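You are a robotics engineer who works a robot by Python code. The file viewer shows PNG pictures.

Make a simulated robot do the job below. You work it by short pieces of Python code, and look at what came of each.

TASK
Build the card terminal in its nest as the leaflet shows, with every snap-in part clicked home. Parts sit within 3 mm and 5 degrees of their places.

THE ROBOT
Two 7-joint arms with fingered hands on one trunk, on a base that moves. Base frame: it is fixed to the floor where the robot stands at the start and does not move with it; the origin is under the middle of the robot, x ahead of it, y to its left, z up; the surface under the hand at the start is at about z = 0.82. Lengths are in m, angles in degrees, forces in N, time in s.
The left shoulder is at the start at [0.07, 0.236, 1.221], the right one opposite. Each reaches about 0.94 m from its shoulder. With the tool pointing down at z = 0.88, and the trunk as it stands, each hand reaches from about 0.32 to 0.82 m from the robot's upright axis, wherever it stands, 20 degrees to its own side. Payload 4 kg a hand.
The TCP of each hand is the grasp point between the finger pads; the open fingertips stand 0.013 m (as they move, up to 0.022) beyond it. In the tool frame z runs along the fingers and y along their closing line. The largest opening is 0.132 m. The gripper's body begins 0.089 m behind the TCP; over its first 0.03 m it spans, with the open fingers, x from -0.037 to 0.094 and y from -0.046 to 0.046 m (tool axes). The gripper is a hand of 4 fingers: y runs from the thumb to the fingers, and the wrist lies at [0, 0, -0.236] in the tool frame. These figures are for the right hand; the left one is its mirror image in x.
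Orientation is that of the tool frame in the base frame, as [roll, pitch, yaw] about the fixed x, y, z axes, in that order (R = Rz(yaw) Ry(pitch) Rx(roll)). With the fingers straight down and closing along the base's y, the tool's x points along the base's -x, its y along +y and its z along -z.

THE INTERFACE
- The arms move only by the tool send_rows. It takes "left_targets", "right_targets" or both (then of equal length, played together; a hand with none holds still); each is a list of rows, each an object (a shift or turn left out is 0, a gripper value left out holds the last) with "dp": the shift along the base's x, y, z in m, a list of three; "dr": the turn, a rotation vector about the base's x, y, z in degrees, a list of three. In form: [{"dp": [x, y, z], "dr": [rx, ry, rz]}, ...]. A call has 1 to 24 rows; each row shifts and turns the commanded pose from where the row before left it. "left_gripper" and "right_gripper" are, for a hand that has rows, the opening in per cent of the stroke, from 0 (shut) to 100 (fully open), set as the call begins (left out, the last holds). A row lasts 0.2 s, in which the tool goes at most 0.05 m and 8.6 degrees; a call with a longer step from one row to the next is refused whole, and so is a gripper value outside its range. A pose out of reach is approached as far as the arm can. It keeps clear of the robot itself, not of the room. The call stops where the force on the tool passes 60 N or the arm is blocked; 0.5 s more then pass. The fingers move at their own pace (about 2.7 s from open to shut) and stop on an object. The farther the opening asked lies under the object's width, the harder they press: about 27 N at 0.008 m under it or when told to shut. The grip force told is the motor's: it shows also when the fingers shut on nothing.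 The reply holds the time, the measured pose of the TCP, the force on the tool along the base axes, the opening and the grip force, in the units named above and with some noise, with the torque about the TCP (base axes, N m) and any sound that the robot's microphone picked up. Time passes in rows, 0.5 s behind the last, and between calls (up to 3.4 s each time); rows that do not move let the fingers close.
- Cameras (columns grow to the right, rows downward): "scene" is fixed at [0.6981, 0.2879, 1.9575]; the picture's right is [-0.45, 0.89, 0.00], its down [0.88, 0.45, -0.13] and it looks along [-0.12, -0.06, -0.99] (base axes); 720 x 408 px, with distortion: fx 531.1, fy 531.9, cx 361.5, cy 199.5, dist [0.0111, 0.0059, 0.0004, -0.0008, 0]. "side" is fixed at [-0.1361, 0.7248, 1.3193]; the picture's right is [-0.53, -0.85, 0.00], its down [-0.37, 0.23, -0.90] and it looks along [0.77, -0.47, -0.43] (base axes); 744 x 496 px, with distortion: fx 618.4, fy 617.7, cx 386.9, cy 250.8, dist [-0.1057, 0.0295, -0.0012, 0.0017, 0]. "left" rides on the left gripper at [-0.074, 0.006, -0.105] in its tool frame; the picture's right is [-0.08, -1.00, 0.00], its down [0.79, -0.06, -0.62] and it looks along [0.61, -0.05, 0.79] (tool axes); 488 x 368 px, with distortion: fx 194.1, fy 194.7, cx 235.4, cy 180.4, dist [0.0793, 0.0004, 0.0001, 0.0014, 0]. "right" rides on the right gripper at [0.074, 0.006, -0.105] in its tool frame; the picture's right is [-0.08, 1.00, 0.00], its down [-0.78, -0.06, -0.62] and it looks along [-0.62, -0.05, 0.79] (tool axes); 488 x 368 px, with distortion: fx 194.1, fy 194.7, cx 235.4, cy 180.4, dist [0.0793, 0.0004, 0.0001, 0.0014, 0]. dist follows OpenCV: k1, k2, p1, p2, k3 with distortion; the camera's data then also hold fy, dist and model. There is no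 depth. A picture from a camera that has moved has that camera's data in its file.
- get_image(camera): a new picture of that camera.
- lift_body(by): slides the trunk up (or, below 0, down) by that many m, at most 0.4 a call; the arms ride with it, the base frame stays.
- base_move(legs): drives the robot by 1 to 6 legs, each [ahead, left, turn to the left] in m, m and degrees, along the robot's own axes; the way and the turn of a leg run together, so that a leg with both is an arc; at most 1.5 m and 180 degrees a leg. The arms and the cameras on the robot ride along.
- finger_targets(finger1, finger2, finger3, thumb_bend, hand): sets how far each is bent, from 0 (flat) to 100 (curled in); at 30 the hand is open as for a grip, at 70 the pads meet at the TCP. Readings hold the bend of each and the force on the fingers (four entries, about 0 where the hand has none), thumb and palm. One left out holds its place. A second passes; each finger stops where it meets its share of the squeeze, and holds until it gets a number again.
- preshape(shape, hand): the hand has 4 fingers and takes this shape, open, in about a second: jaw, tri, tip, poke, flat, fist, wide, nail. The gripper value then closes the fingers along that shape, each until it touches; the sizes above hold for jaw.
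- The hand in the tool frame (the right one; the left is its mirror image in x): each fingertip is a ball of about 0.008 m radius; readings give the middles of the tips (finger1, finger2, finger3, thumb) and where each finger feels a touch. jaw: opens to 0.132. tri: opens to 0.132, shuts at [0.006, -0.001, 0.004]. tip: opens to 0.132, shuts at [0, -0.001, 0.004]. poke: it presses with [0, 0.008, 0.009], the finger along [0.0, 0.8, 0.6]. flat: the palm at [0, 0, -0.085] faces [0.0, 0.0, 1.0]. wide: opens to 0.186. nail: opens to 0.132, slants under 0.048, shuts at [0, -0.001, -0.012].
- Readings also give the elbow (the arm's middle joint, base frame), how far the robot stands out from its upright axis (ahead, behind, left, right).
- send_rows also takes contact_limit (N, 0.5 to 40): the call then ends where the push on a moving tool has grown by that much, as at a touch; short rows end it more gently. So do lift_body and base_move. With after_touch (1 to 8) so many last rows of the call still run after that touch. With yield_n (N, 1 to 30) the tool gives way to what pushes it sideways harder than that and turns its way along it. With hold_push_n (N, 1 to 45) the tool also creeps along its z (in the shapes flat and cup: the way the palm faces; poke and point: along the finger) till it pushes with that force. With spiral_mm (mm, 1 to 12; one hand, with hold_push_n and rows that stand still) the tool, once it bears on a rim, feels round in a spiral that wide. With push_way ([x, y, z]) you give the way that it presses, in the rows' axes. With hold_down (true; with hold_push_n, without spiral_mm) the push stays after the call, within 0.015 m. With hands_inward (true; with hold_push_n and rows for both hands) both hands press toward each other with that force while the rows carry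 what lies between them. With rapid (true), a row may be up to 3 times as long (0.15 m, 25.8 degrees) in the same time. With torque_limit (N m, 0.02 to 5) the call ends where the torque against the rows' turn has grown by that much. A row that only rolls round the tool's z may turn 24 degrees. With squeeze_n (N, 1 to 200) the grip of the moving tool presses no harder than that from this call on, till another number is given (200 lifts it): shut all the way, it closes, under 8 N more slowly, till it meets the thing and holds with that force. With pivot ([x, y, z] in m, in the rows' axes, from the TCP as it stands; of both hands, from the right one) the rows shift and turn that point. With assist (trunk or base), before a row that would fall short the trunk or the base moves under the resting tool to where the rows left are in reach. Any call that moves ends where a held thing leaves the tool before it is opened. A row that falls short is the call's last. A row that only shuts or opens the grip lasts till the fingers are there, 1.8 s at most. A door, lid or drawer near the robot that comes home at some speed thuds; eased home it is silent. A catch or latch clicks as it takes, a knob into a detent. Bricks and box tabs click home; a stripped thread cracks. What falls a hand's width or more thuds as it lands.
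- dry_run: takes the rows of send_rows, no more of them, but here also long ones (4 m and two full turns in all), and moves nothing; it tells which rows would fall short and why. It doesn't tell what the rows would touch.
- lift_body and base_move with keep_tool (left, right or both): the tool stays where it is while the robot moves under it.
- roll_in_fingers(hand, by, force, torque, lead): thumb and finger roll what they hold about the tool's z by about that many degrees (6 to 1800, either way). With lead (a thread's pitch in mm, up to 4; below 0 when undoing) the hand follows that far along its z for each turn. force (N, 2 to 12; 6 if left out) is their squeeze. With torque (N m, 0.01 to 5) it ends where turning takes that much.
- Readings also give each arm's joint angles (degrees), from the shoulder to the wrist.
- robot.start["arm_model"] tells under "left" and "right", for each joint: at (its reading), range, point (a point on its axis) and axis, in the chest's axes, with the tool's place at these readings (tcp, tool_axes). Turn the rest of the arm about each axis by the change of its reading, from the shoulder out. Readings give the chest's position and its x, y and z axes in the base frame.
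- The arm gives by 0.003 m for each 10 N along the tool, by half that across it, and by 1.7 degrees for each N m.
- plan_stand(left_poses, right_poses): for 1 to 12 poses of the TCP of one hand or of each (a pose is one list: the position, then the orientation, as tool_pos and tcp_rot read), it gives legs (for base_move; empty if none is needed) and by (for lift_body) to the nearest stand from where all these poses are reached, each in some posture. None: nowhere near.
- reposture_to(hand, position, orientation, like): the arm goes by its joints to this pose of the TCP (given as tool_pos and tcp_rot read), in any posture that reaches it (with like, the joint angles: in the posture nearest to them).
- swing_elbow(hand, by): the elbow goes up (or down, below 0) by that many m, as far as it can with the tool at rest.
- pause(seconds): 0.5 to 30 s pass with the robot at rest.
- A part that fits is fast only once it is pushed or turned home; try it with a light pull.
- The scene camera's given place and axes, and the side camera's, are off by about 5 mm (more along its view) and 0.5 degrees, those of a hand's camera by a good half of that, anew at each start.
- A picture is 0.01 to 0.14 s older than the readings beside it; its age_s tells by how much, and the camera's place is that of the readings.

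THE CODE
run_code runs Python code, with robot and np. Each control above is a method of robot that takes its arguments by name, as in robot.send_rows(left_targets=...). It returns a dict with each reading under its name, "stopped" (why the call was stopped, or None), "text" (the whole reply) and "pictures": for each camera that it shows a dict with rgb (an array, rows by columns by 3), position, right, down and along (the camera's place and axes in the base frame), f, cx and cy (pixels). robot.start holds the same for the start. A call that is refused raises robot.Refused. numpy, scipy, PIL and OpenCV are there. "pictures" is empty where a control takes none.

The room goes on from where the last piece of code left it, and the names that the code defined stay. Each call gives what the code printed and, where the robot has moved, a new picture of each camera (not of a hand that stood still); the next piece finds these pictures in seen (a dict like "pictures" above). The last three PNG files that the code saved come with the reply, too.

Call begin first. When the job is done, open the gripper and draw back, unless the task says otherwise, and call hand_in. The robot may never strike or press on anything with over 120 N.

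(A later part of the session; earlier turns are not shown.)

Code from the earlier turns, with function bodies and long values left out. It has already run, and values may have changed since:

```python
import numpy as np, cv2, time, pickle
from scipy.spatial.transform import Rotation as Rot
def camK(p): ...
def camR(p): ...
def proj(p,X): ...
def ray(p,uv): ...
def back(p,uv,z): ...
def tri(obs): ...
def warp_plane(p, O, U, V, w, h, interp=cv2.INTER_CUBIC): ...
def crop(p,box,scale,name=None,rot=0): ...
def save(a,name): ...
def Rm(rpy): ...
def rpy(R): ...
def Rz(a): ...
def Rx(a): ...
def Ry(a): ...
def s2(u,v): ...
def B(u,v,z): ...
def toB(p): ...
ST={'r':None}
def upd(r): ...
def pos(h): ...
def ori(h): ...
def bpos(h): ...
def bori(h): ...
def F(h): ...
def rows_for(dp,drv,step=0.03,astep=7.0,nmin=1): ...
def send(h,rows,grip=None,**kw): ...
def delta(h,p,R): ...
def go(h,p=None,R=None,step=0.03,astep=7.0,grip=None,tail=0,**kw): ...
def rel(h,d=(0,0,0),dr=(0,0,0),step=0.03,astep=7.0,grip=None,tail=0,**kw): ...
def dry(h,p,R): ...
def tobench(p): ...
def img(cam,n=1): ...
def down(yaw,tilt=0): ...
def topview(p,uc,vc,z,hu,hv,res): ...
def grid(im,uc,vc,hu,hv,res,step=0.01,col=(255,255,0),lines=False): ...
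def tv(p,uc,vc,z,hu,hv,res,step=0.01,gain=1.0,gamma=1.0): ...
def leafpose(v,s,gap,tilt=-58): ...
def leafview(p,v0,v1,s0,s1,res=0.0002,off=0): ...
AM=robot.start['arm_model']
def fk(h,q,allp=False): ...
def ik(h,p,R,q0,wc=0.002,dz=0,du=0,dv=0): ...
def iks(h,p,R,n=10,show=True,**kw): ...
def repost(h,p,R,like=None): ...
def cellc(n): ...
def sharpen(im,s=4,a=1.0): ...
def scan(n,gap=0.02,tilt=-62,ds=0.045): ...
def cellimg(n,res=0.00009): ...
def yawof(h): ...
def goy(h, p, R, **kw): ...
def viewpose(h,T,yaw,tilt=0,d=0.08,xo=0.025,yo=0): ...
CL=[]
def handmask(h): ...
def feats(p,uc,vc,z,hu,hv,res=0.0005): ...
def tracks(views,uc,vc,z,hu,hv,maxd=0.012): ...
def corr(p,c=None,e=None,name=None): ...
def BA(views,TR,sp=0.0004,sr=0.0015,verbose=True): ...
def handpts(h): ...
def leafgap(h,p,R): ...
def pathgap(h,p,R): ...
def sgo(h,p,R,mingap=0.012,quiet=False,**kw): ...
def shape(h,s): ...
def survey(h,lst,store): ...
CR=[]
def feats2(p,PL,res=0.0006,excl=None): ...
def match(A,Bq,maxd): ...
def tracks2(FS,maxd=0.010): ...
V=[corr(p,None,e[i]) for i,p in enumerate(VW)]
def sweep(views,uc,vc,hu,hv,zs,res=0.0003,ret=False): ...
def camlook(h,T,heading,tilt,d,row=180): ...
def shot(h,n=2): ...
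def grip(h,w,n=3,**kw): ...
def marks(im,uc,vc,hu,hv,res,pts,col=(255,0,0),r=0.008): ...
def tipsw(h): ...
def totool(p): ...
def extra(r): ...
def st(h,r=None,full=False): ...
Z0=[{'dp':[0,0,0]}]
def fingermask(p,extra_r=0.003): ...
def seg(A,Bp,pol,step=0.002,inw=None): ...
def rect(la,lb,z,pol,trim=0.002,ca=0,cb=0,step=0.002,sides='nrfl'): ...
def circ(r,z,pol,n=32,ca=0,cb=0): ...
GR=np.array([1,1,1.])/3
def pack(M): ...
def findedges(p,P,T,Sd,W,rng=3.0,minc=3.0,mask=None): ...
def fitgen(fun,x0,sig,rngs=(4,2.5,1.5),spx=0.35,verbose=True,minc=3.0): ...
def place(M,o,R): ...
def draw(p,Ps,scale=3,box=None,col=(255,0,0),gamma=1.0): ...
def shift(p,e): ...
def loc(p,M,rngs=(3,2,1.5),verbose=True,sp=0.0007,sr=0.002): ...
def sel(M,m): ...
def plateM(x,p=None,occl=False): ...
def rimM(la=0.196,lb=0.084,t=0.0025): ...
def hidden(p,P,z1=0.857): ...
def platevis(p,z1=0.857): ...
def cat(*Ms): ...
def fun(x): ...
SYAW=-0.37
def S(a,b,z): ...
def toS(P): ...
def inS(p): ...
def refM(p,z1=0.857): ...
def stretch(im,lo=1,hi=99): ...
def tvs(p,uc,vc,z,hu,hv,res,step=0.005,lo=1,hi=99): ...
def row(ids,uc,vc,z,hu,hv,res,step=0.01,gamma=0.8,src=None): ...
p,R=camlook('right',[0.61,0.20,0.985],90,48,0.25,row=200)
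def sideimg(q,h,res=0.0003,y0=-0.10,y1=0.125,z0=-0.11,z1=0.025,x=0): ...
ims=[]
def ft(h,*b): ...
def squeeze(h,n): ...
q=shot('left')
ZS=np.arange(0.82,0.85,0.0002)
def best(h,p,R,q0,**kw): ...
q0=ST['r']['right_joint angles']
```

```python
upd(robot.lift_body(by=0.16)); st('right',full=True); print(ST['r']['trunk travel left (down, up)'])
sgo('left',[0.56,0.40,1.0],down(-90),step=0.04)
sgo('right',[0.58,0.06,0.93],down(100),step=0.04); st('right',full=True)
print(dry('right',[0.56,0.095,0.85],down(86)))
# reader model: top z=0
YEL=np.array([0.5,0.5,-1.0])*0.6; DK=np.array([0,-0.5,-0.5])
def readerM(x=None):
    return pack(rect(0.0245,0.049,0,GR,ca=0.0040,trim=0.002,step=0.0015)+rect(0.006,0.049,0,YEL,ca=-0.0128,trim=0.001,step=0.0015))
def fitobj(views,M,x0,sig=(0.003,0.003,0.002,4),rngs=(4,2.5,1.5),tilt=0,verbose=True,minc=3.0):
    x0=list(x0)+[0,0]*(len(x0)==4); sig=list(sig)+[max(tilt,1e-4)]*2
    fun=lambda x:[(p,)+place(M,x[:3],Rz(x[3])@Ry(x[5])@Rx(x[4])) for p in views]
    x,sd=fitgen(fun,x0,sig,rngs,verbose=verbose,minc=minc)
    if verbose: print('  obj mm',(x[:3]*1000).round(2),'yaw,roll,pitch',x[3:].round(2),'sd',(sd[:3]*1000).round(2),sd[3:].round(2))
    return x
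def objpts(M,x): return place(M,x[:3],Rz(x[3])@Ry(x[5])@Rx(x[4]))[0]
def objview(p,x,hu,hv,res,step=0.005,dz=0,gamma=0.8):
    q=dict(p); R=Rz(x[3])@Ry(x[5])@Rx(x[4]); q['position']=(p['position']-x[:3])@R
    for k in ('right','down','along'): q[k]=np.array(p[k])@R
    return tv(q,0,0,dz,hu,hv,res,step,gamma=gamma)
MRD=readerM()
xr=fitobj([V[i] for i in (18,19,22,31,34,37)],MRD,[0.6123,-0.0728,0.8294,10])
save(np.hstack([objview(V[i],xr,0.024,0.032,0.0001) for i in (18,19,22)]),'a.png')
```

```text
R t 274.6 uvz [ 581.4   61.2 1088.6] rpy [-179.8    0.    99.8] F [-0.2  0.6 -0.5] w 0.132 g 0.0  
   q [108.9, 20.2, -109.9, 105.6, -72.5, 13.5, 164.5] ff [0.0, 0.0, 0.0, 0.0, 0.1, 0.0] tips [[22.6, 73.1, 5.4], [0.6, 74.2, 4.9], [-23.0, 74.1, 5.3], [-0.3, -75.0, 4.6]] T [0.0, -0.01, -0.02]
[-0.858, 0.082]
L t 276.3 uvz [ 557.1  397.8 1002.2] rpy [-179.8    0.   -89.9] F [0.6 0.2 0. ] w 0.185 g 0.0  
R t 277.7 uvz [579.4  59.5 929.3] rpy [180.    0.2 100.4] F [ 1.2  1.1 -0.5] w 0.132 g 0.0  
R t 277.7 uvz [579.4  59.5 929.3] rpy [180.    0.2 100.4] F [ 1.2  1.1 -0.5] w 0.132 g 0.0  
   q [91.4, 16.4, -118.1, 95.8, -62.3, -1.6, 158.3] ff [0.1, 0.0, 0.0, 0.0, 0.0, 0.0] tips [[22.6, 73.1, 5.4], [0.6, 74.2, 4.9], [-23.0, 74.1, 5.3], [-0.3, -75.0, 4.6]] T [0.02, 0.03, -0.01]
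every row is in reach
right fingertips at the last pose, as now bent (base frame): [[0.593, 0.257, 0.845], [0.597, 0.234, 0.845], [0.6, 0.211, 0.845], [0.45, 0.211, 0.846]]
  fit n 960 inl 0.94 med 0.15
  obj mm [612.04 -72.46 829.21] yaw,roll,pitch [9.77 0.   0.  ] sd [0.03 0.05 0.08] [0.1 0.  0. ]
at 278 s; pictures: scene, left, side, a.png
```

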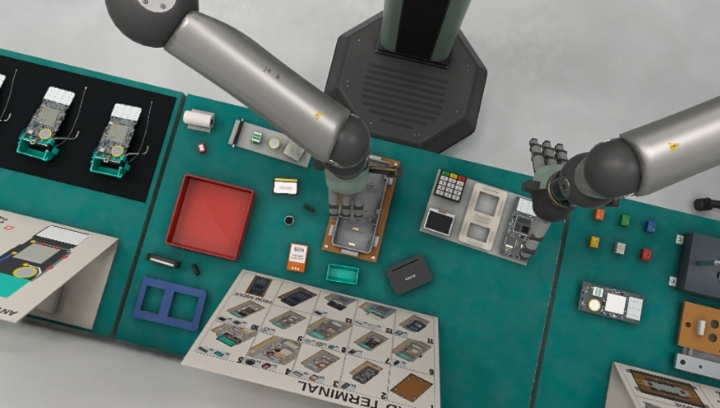

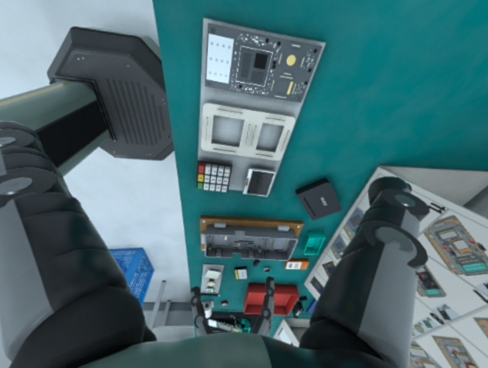

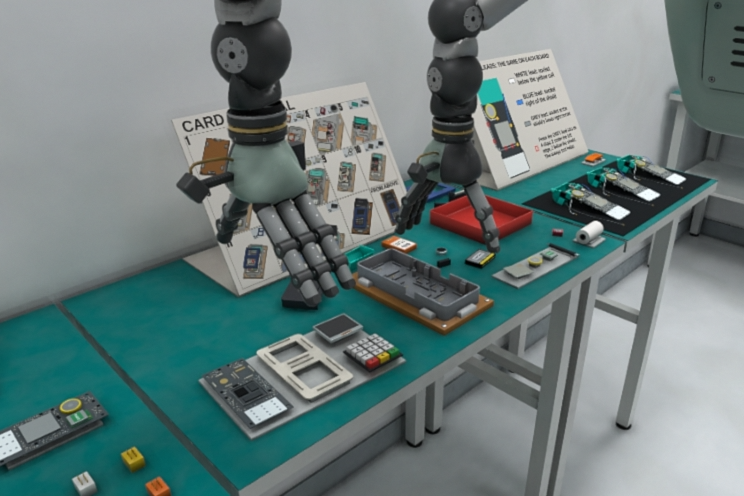

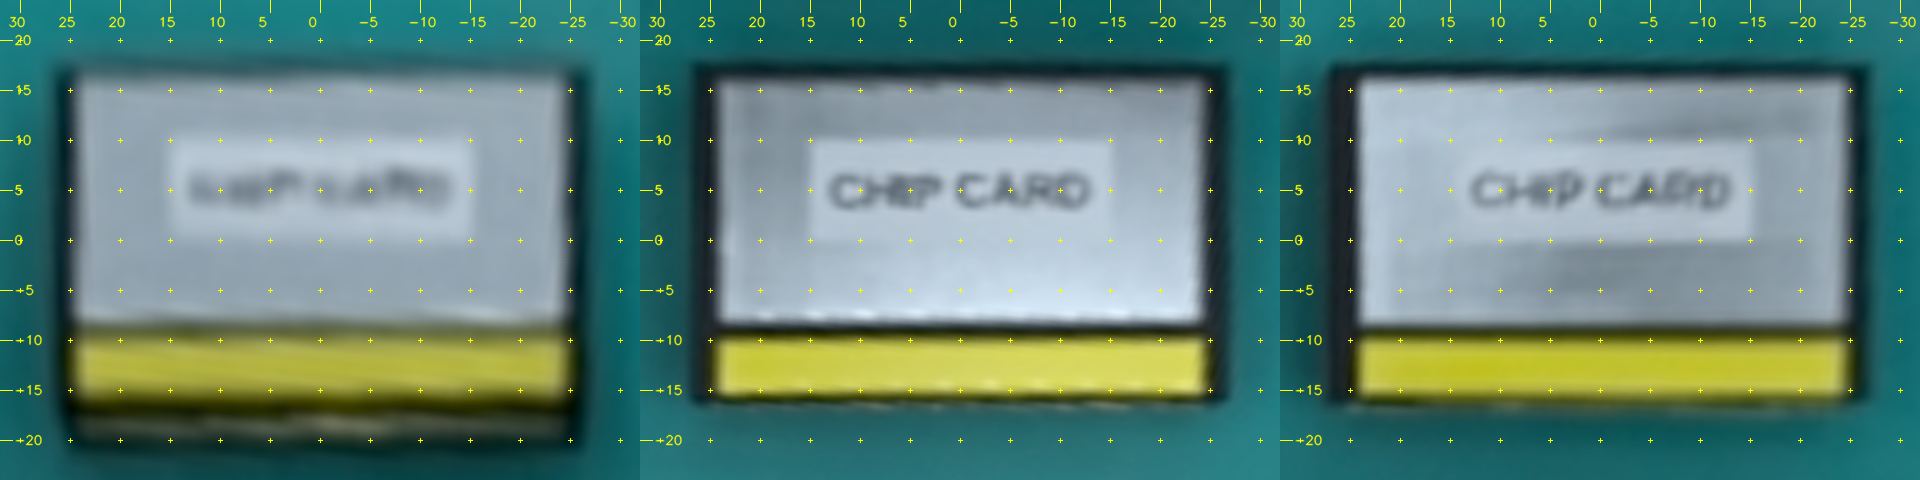

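```python
MRD=pack(rect(0.0243,0.0484,0,GR,ca=0.0034,trim=0.002,step=0.0015)+rect(0.0058,0.0484,0,YEL,ca=-0.0133,trim=0.001,step=0.0015))
xr=fitobj([V[i] for i in (18,19,22,31,34,37)],MRD,[0.6126,-0.0724,0.8292,9.8])
grip('right',0.047,n=2)
sgo('right',[xr[0],xr[1],0.90],down(90+xr[3]))
sgo('right',[xr[0],xr[1],0.852],down(90+xr[3]),step=0.015); st('right',full=True)
q=shot('right'); x=fitobj([q],MRD,xr[:4],sig=(0.003,0.003,0.0007,2))
print('part - tcp',(x[:3]-q['tcp'])*1000)
save(draw(q,objpts(MRD,x),4,(130,60,360,260)),'a.png')
```

```text
fit n 936 inl 0.99 med 0.12
  obj mm [612.58 -72.41 829.29] yaw,roll,pitch [9.76 0.   0.  ] sd [0.03 0.05 0.08] [0.09 0.   0.  ]
R t 281.8 uvz [613.2 -71.  900.3] rpy [180.    0.   99.4] F [-0.   1.2 -0.3] w 0.0468 g 0.0  
R t 283.0 uvz [613.3 -72.2 852.2] rpy [-179.7    0.2   99.8] F [-0.3 -0.1  0. ] w 0.0468 g 0.0  
R t 283.0 uvz [613.3 -72.2 852.2] rpy [-179.7    0.2   99.8] F [-0.3 -0.1  0. ] w 0.0468 g 0.0  
   q [83.8, 29.7, -121.8, 86.4, -55.0, -3.4, 137.2] ff [0.0, 0.0, 0.0, 0.0, 0.0, 0.0] tips [[22.9, 30.8, 5.7], [-0.6, 31.0, 5.5], [-22.8, 31.8, 5.4], [0.3, -33.6, 3.8]] T [0.0, -0.02, 0.0]
  fit n 156 inl 0.98 med 0.14
  obj mm [611.8  -72.94 830.16] yaw,roll,pitch [ 9.59 -0.    0.  ] sd [0.06 0.21 0.35] [0.22 0.   0.  ]
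part - tcp [ -1.5339  -0.7096 -22.0421]
at 283 s; pictures: scene, right, side, a.png
```

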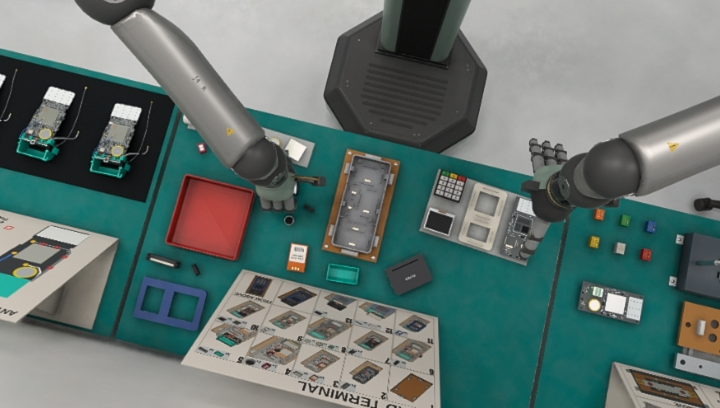

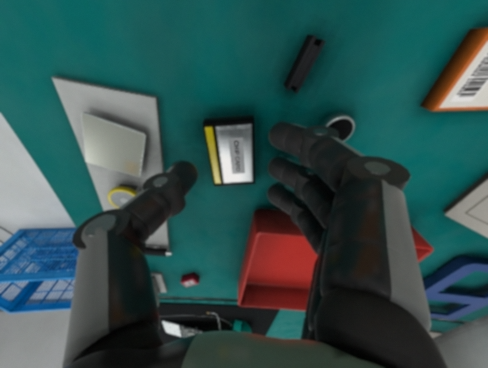

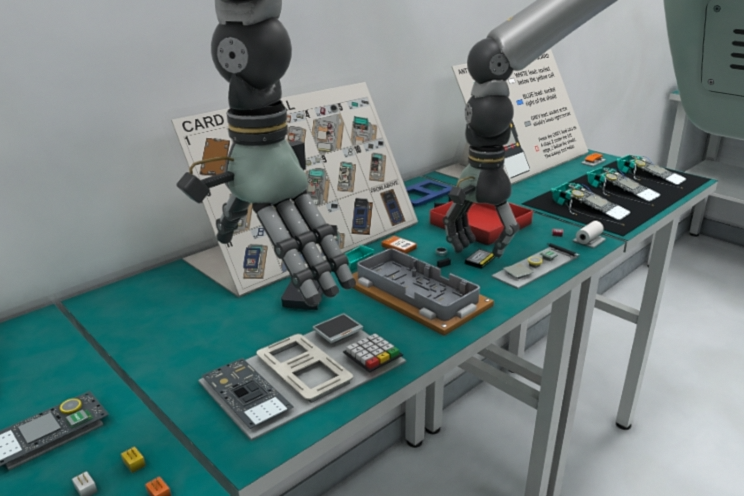

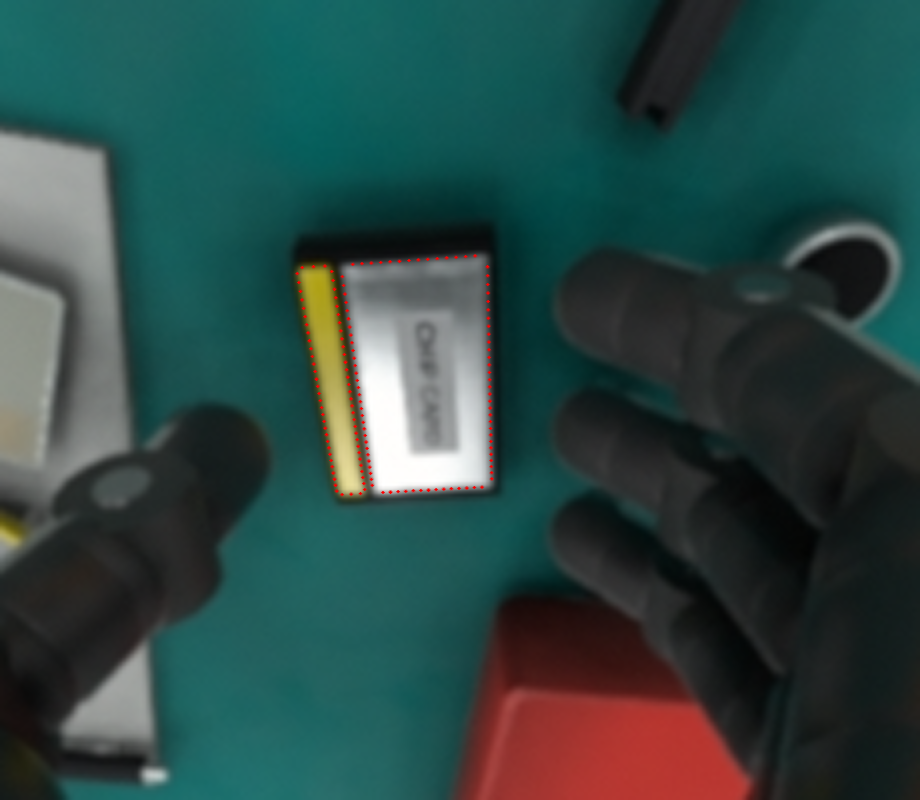

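```python
rel('right',[-0.0005,-0.0006,-0.010],step=0.005); st('right')
rel('right',[0,0,-0.012],step=0.0015,contact_limit=2.5); st('right',full=True)
q=shot('right',1); x=fitobj([q],MRD,xr[:4],sig=(0.003,0.003,0.001,2)); print('part - tcp',(x[:3]-q['tcp'])*1000)
```

```text
R t 284.0 uvz [611.8 -74.1 841.2] rpy [-179.8    0.2   99.9] F [-0.3  0.1  0.4] w 0.0468 g 0.0  
R t 285.8 uvz [613.4 -73.7 836.6] rpy [-179.8    0.2   99.9] F [-0.5 -0.3 -1.1] w 0.0468 g 0.0 STOP: stopped in row 7 (right hand): the force on the tool changed by as much as was asked; the comma 
   q [81.7, 29.0, -121.9, 84.3, -53.7, -4.0, 136.1] ff [0.0, 0.0, 0.1, 0.0, 0.0, 0.0] tips [[22.9, 30.8, 5.7], [-0.6, 31.0, 5.5], [-22.8, 31.8, 5.4], [0.3, -33.6, 3.8]] T [0.01, 0.04, 0.03]
  fit n 156 inl 0.98 med 0.17
  obj mm [612.42 -71.54 829.5 ] yaw,roll,pitch [ 9.43 -0.    0.  ] sd [0.05 0.2  0.31] [0.2 0.  0. ]
part - tcp [-0.9822  2.1445 -7.0965]
at 286 s; pictures: scene, right, side
```

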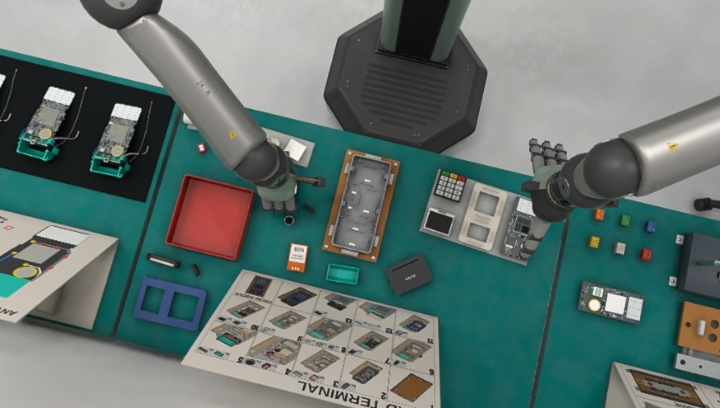

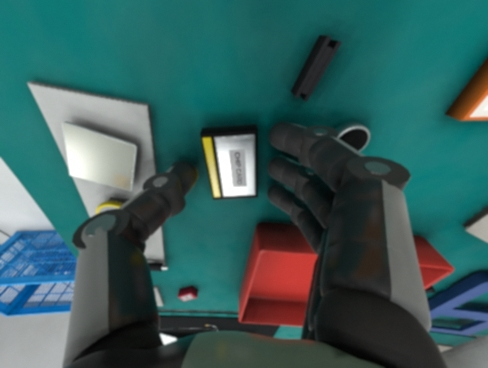

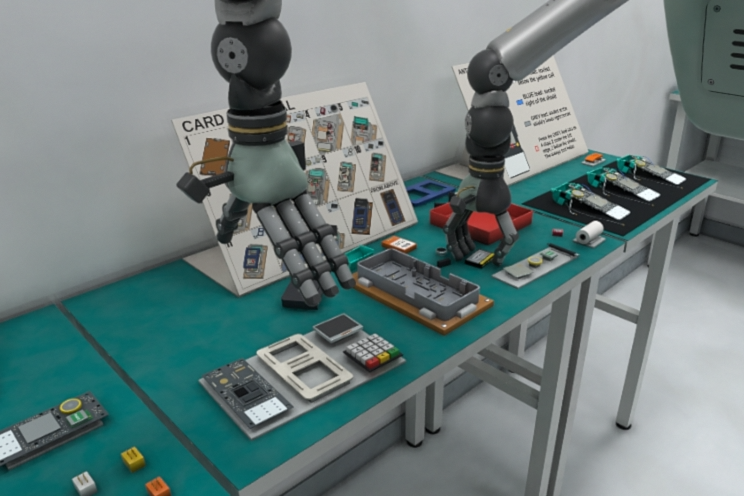

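```python
rel('right',[-0.0003,0.0018,0],tail=1); st('right')
send('right',Z0*5,hold_push_n=1.5); st('right')
grip('right',0,n=6,squeeze_n=8); st('right',full=True)
q=shot('right',1); x=fitobj([q],MRD,xr[:4],sig=(0.003,0.003,0.001,2),tilt=3); print('part - tcp',(x[:3]-q['tcp'])*1000)
rel('right',[0,0,0.02],step=0.004); st('right',full=True)
q=shot('right',2); x=fitobj([q],MRD,[x[0],x[1],x[2]+0.02,x[3]],sig=(0.003,0.003,0.002,2),tilt=5); print('part - tcp',(x[:3]-q['tcp'])*1000)
save(draw(q,objpts(MRD,x),4,(130,60,360,260)),'a.png')
```

```text
R t 286.3 uvz [611.7 -71.9 834.6] rpy [-179.9    0.1   99.9] F [ 0.6  0.1 -0.2] w 0.0468 g 0.1  
R t 287.7 uvz [611.7 -71.6 834.2] rpy [-179.9    0.1   99.9] F [ 0.1 -0.2  2.4] w 0.0462 g 0.0  
R t 289.7 uvz [612.4 -71.3 834.5] rpy [180.    0.   99.9] F [1.2 0.6 2.3] w 0.0297 g 7.8  
   q [81.6, 28.9, -121.7, 84.3, -53.7, -4.1, 136.2] ff [3.9, 2.4, 2.4, 0.1, 7.0, 0.0] tips [[22.4, 23.5, 4.9], [0.8, 23.0, 4.7], [-22.4, 22.9, 5.5], [-0.2, -24.1, 3.5]] T [0.05, -0.07, -0.02]
  fit n 120 inl 0.96 med 0.11
  obj mm [613.04 -73.12 829.23] yaw,roll,pitch [ 9.26 -0.25  0.46] sd [0.08 0.45 0.67] [0.25 0.62 1.24]
part - tcp [ 0.6135 -1.8238 -5.2716]
R t 291.1 uvz [611.8 -71.9 854.2] rpy [-179.9    0.1   99.9] F [ 0.1  0.1 -0.3] w 0.0293 g 8.4  
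   q [83.5, 30.0, -120.7, 86.8, -55.8, -4.0, 137.1] ff [2.3, 2.5, 2.3, 0.1, 6.5, 0.0] tips [[22.4, 23.5, 4.9], [0.8, 23.0, 4.7], [-22.4, 22.9, 5.5], [-0.2, -24.1, 3.5]] T [0.0, 0.0, -0.01]
  fit n 118 inl 0.93 med 0.09
  obj mm [611.88 -72.65 849.14] yaw,roll,pitch [9.16 0.52 0.24] sd [0.11 0.77 1.16] [0.29 0.93 1.23]
part - tcp [ 0.1064 -0.7833 -5.0591]
at 291 s; pictures: scene, right, side, a.png
```

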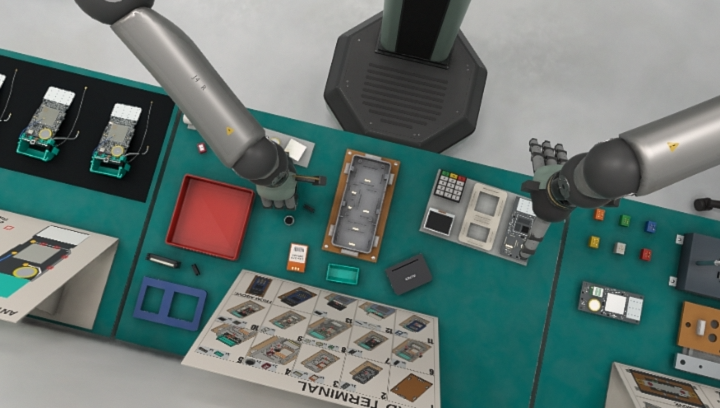

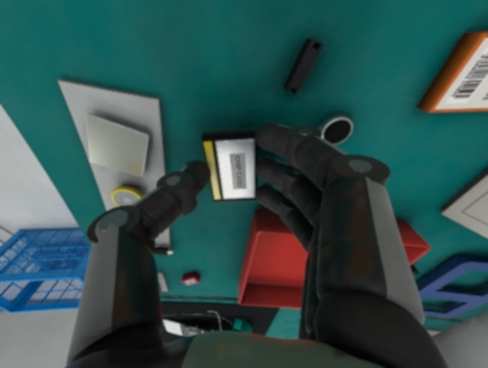

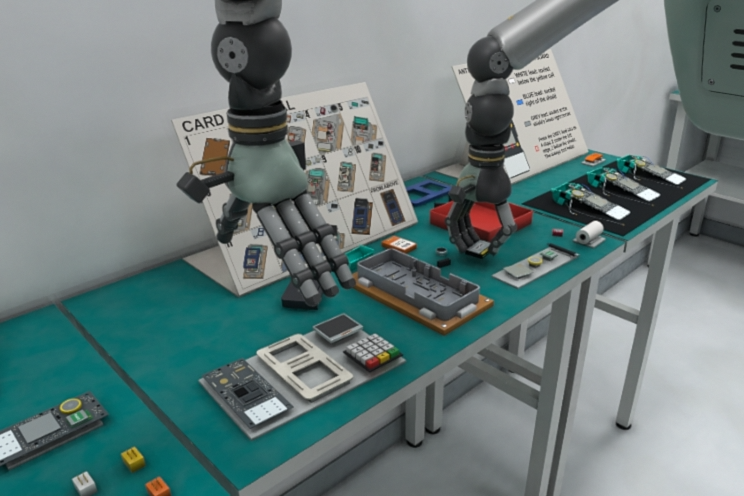

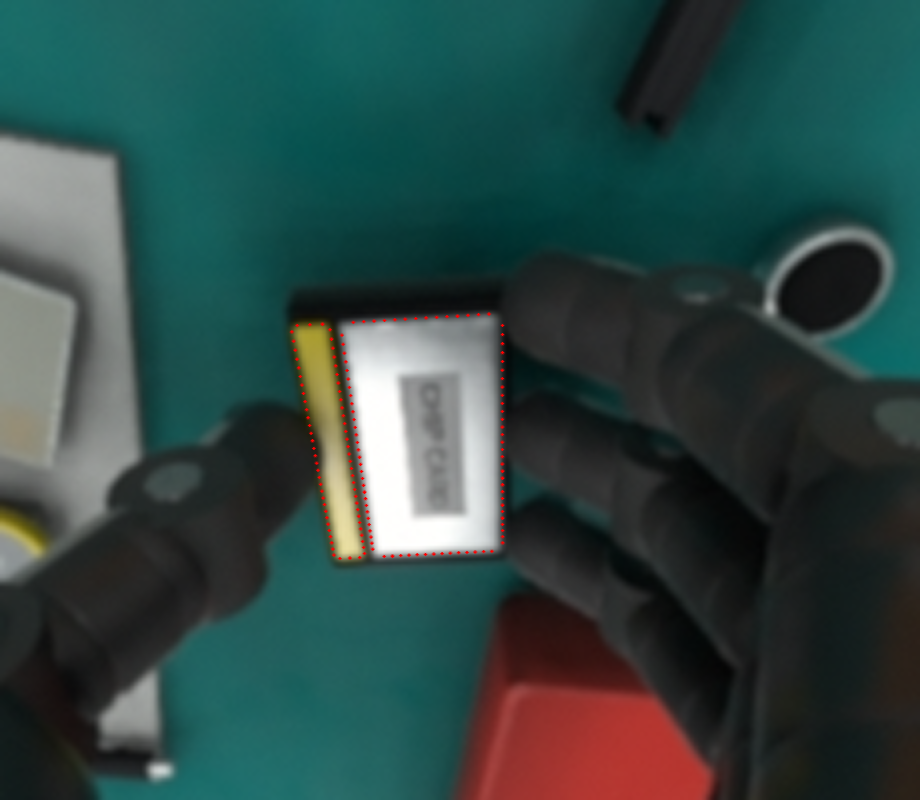

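```python
ZF=0.8327
def inhand(q,x):
    R=Rz(x[3])@Ry(x[5])@Rx(x[4]); return (x[:3]-q['tcp'])@q['R'], q['R'].T@R
def predict(h,H,q=None):
    P,R=(bpos(h),bori(h)) if q is None else (q['tcp'],q['R'])
    Ro=R@H[1]; e=rpy(Ro); return np.r_[P+R@H[0],e[2],e[0],e[1]]
def toolfor(H,P,yaw,roll=0,pitch=0):
    R=Rz(yaw)@Ry(pitch)@Rx(roll)@H[1].T; return np.array(P)-R@H[0],R
x[4:]=0; HH=inhand(q,x); print(HH[0]*1000)
rel('right',[0,0,0.04],step=0.01)
p,R=toolfor(HH,S(-0.0495,0,0.885),SYAW); sgo('right',p,R,step=0.02)
p,R=toolfor(HH,S(-0.0495,0,0.866),SYAW); sgo('right',p,R,step=0.01)
def showS(x,name=''): print(name,'in shell frame mm',(toS(x[:3])*1000).round(2),'yaw %.2f roll %.1f pitch %.1f'%(x[3]-SYAW,x[4],x[5]))
q=shot('right'); q=loc(q,refM(q)); x=fitobj([q],MRD,predict('right',HH,q),sig=(0.002,0.002,0.0005,2),tilt=1); showS(x)
p,R=camlook('left',S(-0.05,0.0,0.84),-90,5,0.24,row=215); print(p)
save(draw(q,[objpts(MRD,x),refM(q)[0]],3,(100,0,400,300)),'a.png')
```

```text
[-0.7811 -0.021   5.0605]
R t 294.8 uvz [565.2  95.8 888.7] rpy [179.9   0.1  90.3] F [-0.5  0.2 -0.1] w 0.0293 g 7.4  
R t 295.7 uvz [564.4  98.  870.2] rpy [-180.     0.1   90.3] F [0.2 0.1 1.1] w 0.0293 g 8.6  
  fit n 211 inl 0.99 med 0.24
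  loc mm [ 0.26 -0.15 -0.91] deg [-0.01 -0.02 -0.11] sd [0.15 0.09 0.16]
  fit n 120 inl 1.00 med 0.10
  obj mm [564.28  94.78 864.46] yaw,roll,pitch [-0.11 -0.7  -0.14] sd [0.09 0.28 0.41] [0.25 0.45 0.77]
 in shell frame mm [-49.92  -0.64 864.46] yaw 0.26 roll -0.7 pitch -0.1
[0.563  0.2043 0.8862]
at 296 s; pictures: scene, right, side, a.png
```

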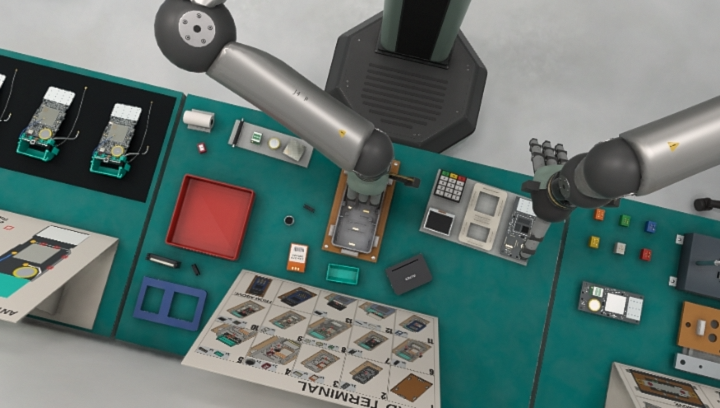

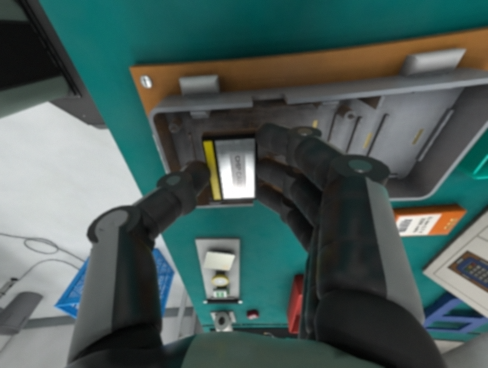

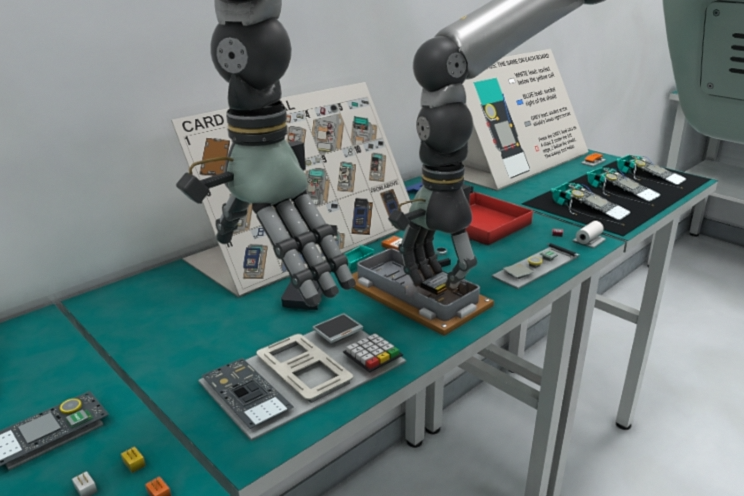

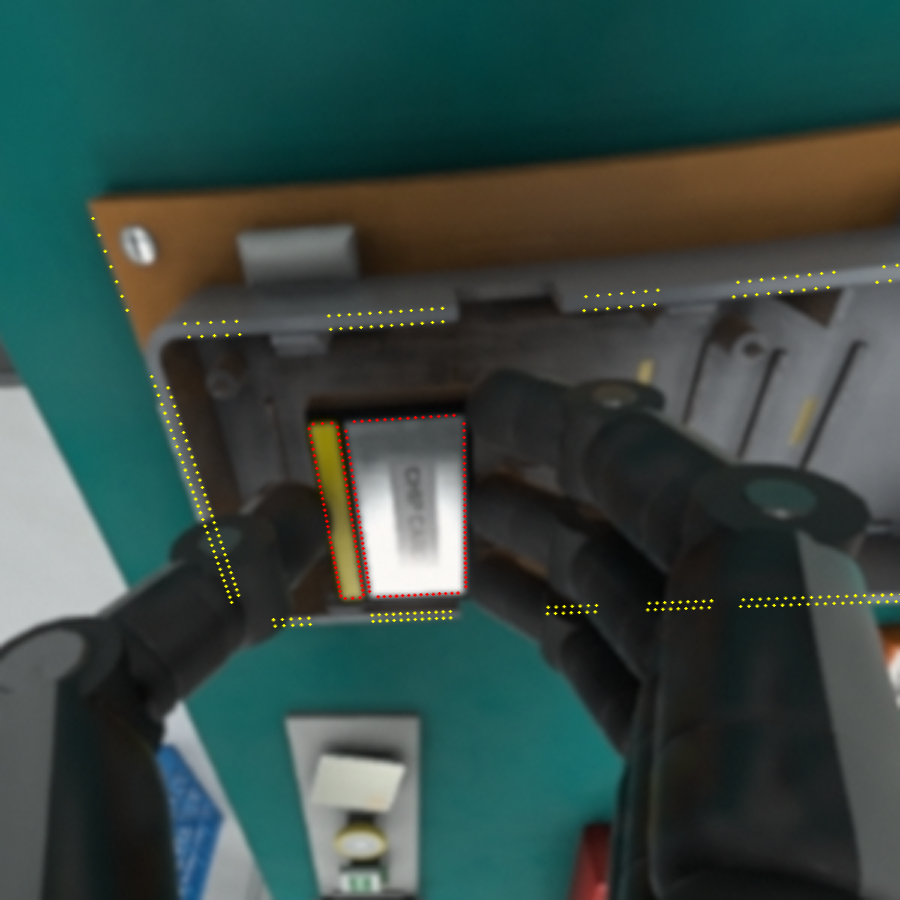

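```python
def check(h,M,H,sig=(0.002,0.002,0.0005,2),tilt=1,n=2,z1=0.857):
    q=shot(h,n); q=loc(q,refM(q,z1),verbose=False); x=fitobj([q],M,predict(h,H,q),sig=sig,tilt=tilt,verbose=False); showS(x,'part')
    print('   tcp (seen)',(toS(q['tcp'])*1000).round(2),'read',(toS(bpos(h))*1000).round(2),'in hand',(inhand(q,x)[0]*1000).round(2))
    return q,x
rel('right',[0.0004,0.0006,-0.010],step=0.004,contact_limit=3); st('right')
q,x=check('right',MRD,HH)
rel('right',[0,0,-0.014],step=0.0015,contact_limit=2.5); st('right',full=True)
q,x=check('right',MRD,HH)
save(draw(q,[objpts(MRD,x)],3,(100,0,400,300),gamma=0.7),'a.png')
```

```text
R t 297.3 uvz [565.1  97.2 860.8] rpy [-180.     0.1   90.3] F [-0.2 -0.7  0.4] w 0.0293 g 8.0  
part in shell frame mm [-49.03  -0.16 855.36] yaw 0.24 roll -0.5 pitch -0.1
   tcp (seen) [-49.4    1.99 860.31] read [-49.09   1.78 860.8 ] in hand [-2.14  0.34  4.96]
R t 299.6 uvz [566.6  96.3 850.8] rpy [-180.     0.1   90.3] F [ 0.4  0.2 -0.1] w 0.0293 g 7.6 STOP: stopped in row 9 (right hand): the force on the tool changed by as much as was asked; the comma 
   q [75.6, 12.0, -109.8, 84.3, -66.0, -12.0, 161.8] ff [2.4, 2.5, 2.4, 0.1, 6.8, 0.0] tips [[23.0, 23.3, 4.9], [0.8, 23.0, 4.7], [-22.4, 22.9, 5.5], [-0.2, -24.1, 3.5]] T [-0.02, -0.02, 0.03]
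part in shell frame mm [-48.39  -0.51 845.69] yaw 0.26 roll -0.5 pitch -0.2
   tcp (seen) [-47.17   0.74 850.68] read [-47.65   0.94 850.8 ] in hand [-1.23 -1.24  4.99]
at 300 s; pictures: scene, right, side, a.png
```

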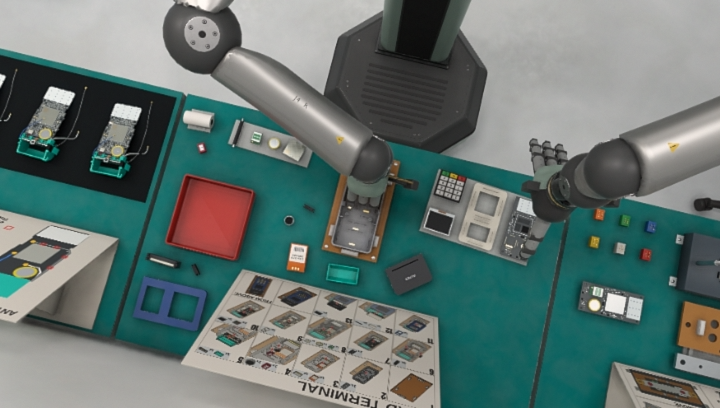

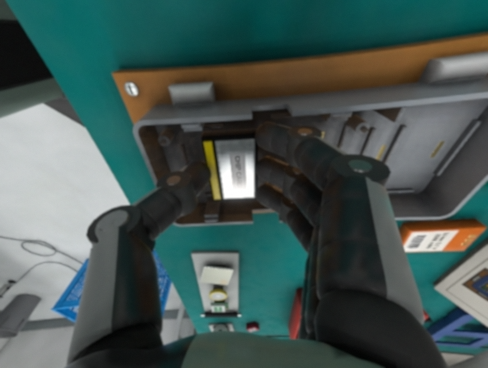

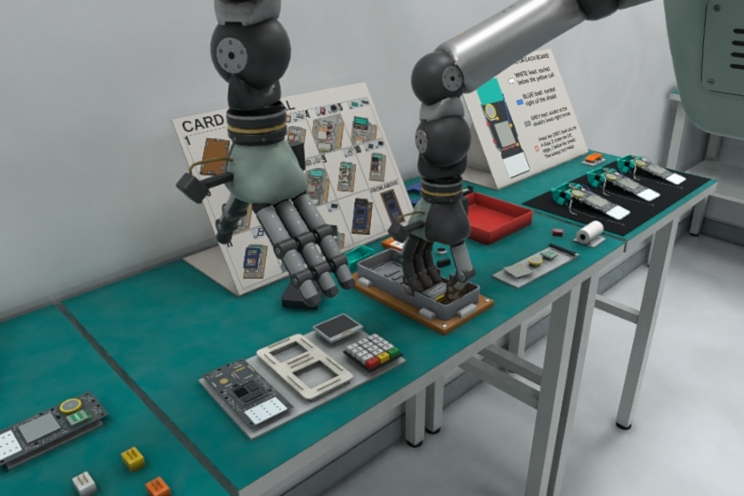

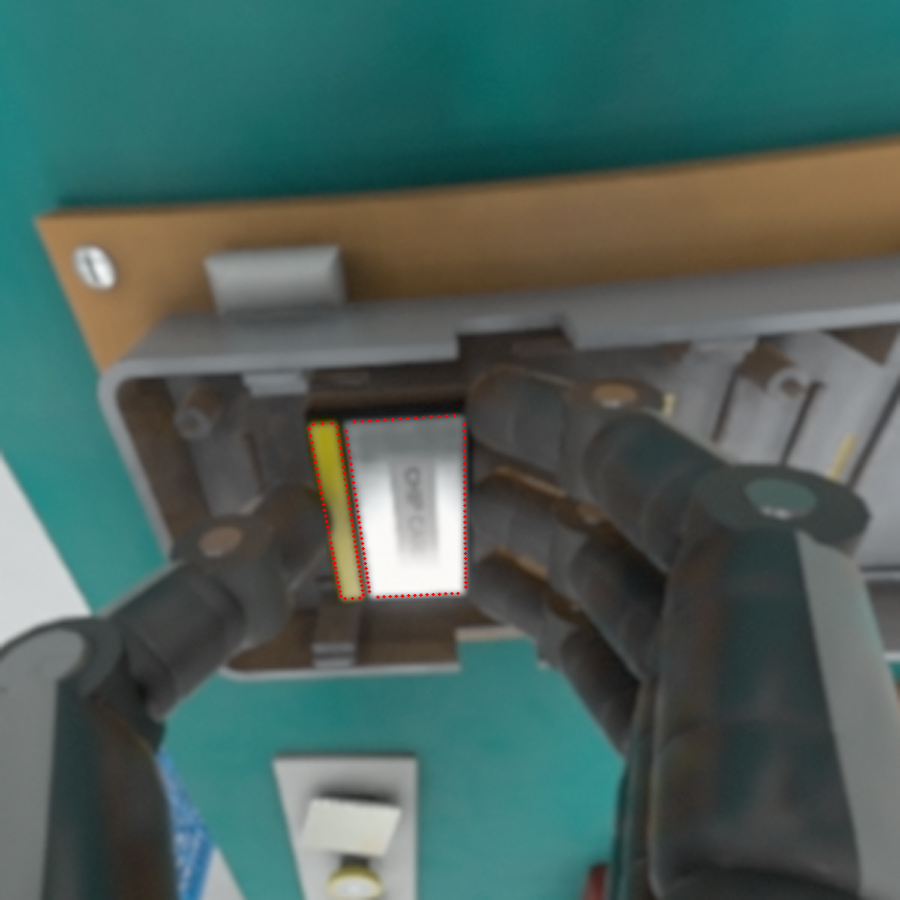

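```python
CT={}
for h,L in (('left',CL),('right',CR)):
    t=np.array([(p['position']-p['tcp'])@p['R'] for p in L]); Rs=Rot.from_matrix([p['R'].T@camR(p).T for p in L])
    CT[h]=(t.mean(0),Rs.mean().as_matrix()); print(h,t.mean(0)*1000,t.std(0)*1000,np.degrees((Rs*Rs.mean().inv()).as_rotvec().std(0)))
def shot(h,n=2):
    p=img(h,n); t,Rc=CT[h]
    R1=bori(h); R2=camR(p).T@Rc.T
    R=Rot.from_matrix([R1,R2]).mean(weights=[0.25,0.75]).as_matrix()
    tcp=0.5*bpos(h)+0.5*(p['position']-R@t)
    p['position']=tcp+R@t; p['right'],p['down'],p['along']=(R@Rc).T
    p['tcp']=tcp; p['R']=R; p['hand']=h; p['tips']=np.array(ST['r'][h+'_fingertips']); p['t']=ST['r']['time']
    return corr(p)
send('right',Z0*5,hold_push_n=1.5); st('right')
q,x=check('right',MRD,HH)
```

```text
left [ -74.3989    5.6222 -105.0212] [1.1324 0.8829 0.8042] [0.0829 0.0795 0.0868]
right [  73.7846    5.9195 -104.9548] [0.9485 0.9535 0.8048] [0.1012 0.0939 0.0748]
R t 300.8 uvz [563.5  96.9 851.8] rpy [179.9   0.1  90.3] F [1.2 0.1 2.4] w 0.0299 g 8.0  
part in shell frame mm [-49.85   0.43 846.37] yaw 0.46 roll -0.0 pitch -1.3
   tcp (seen) [-48.97   2.52 851.64] read [-50.71   1.44 851.8 ] in hand [-2.06 -0.91  5.27]
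at 301 s; pictures: scene, side
```

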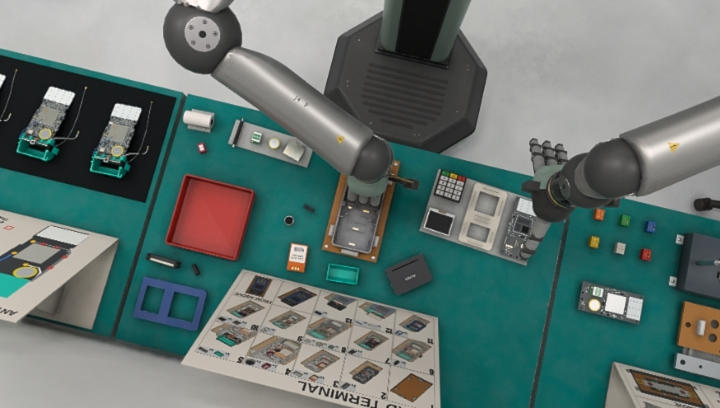

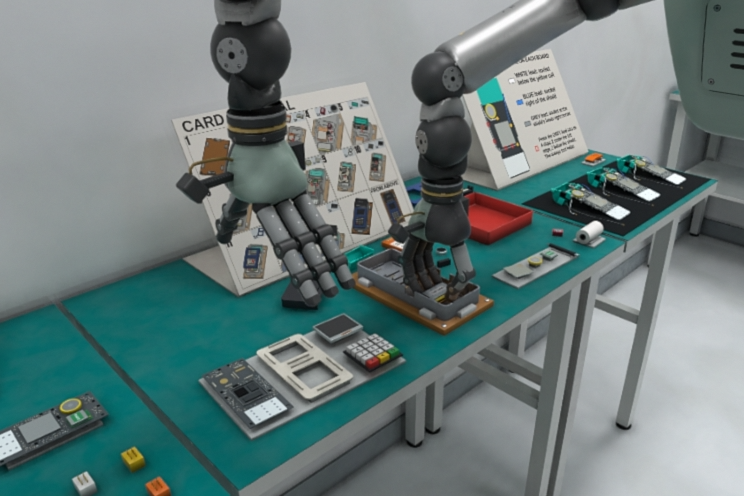

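```python
r=upd(robot.pause(seconds=1.0)); print('\n'.join(l for l in r['text'].split('\n') if l.startswith('right')))
save(np.hstack([crop(img('side',2),(350,190,520,340),5),draw(q,[objpts(MRD,x)],5,(130,90,300,240),gamma=0.6)]),'a.png')
```

```text
right_tool_pos: [0.5262, 0.2238, 0.852]
right_tcp_rot: [179.9, 0.2, 103.6]
right_wrist_force: [0.9, 0.8, 1.5]
right_mean force: [-0.05, -0.11, 1.45]
right_wrist_torque: [-0.01, 0.02, 0.02]
right_grip_width: 0.029
right_gripper_force: 8.7
right_shape: jaw
right_bend: [61.0, 61.0, 61.0, 61.0]
right_finger forces: [2.6, 2.5, 2.4, 0.1, 6.9, 0.0]
right_fingertips: [[0.023, 0.0233, 0.0049], [0.0008, 0.023, 0.0047], [-0.0224, 0.0229, 0.0055], [-0.0001, -0.0238, 0.0033]]
right_touch: [[0.0232, 0.0163, 0.0046], [0.0003, 0.0155, 0.0058], [-0.0226, 0.0158, 0.0061], [-0.0003, -0.0182, 0.0075]]
right_joint angles: [75.5, 11.9, -109.8, 84.4, -66.0, -12.1, 162.0]
right_elbow: [0.513, -0.0339, 1.2876]
at 302 s; pictures: scene, side, a.png
```

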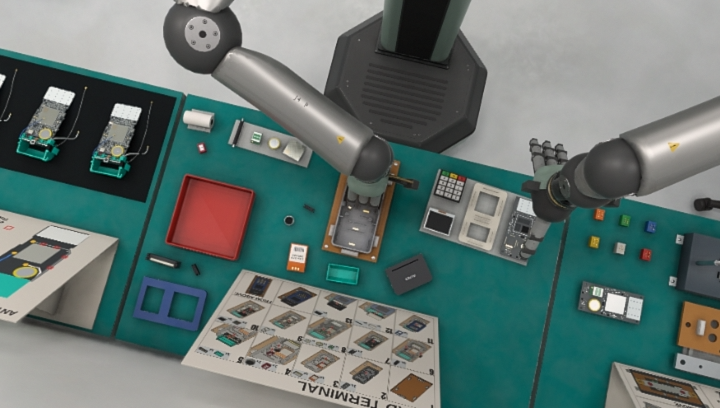

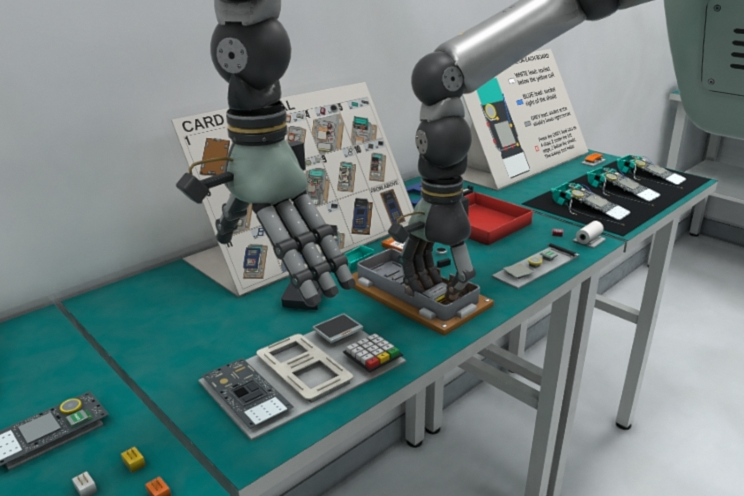

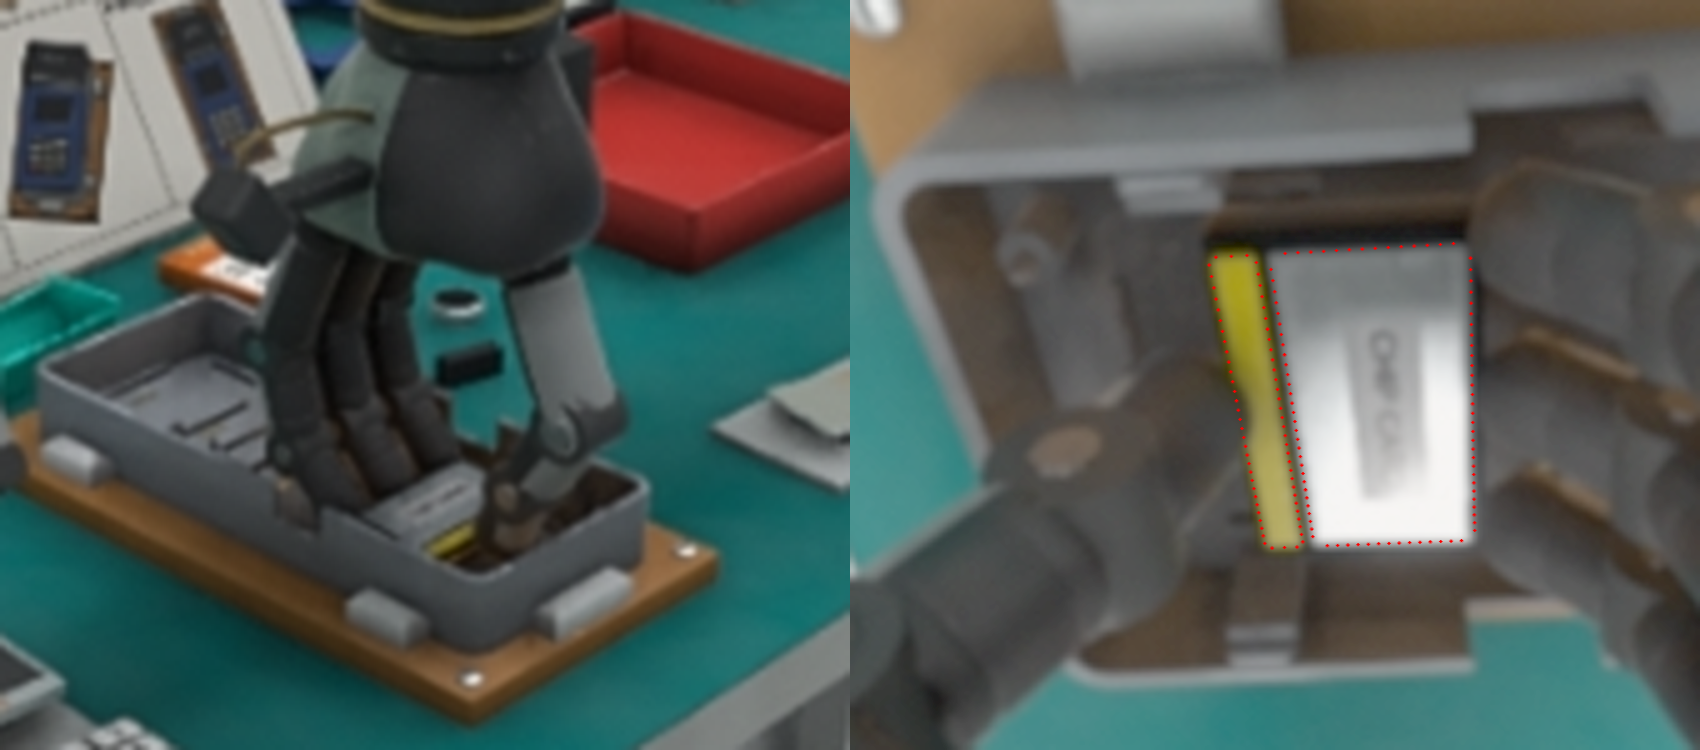

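```python
grip('right',0.037,n=4); st('right',full=True)
q,x=check('right',MRD,HH,sig=(0.002,0.002,0.002,2),tilt=4,n=1)
rel('right',[0,0,0.03],step=0.006); st('right')
grip('right',0.09,n=2,squeeze_n=200)
def look(h,M,x0,sig=(0.002,0.002,0.001,3),tilt=3,n=2,z1=0.857,rngs=(4,2.5,1.5)):
    q=shot(h,n); q=loc(q,refM(q,z1),verbose=False); x=fitobj([q],M,x0,sig=sig,tilt=tilt,verbose=False,rngs=rngs); showS(x,'part')
    print('   tcp (seen)',(toS(q['tcp'])*1000).round(2),'read',(toS(bpos(h))*1000).round(2))
    return q,x
q,x=look('right',MRD,x,tilt=5)
save(draw(q,[objpts(MRD,x)],3,(100,0,400,300),gamma=0.7),'a.png')
```

```text
R t 303.6 uvz [563.6  96.7 851.4] rpy [-180.     0.1   90.3] F [ 0.1 -0.3  0.2] w 0.0353 g 0.0  
   q [75.5, 11.9, -109.8, 84.4, -65.9, -12.1, 161.9] ff [0.1, 0.0, 0.1, 0.1, 0.0, 0.0] tips [[23.2, 26.3, 4.8], [-0.9, 25.3, 4.4], [-23.2, 25.4, 5.0], [0.7, -28.3, 3.9]] T [0.03, 0.01, 0.02]
part in shell frame mm [-51.3    0.05 845.31] yaw 0.82 roll -0.7 pitch -11.2
   tcp (seen) [-48.99   2.35 851.21] read [-50.64   1.32 851.4 ] in hand [-2.25 -2.34  5.91]
R t 305.1 uvz [565.9  97.3 880.4] rpy [179.9   0.1  90.3] F [0.  0.2 0.5] w 0.0353 g 0.1  
part in shell frame mm [-51.37   0.19 845.31] yaw 0.95 roll -1.1 pitch -11.6
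   tcp (seen) [-49.01   2.22 881.24] read [-48.37   1.82 880.3 ]
at 307 s; pictures: scene, right, side, a.png
```

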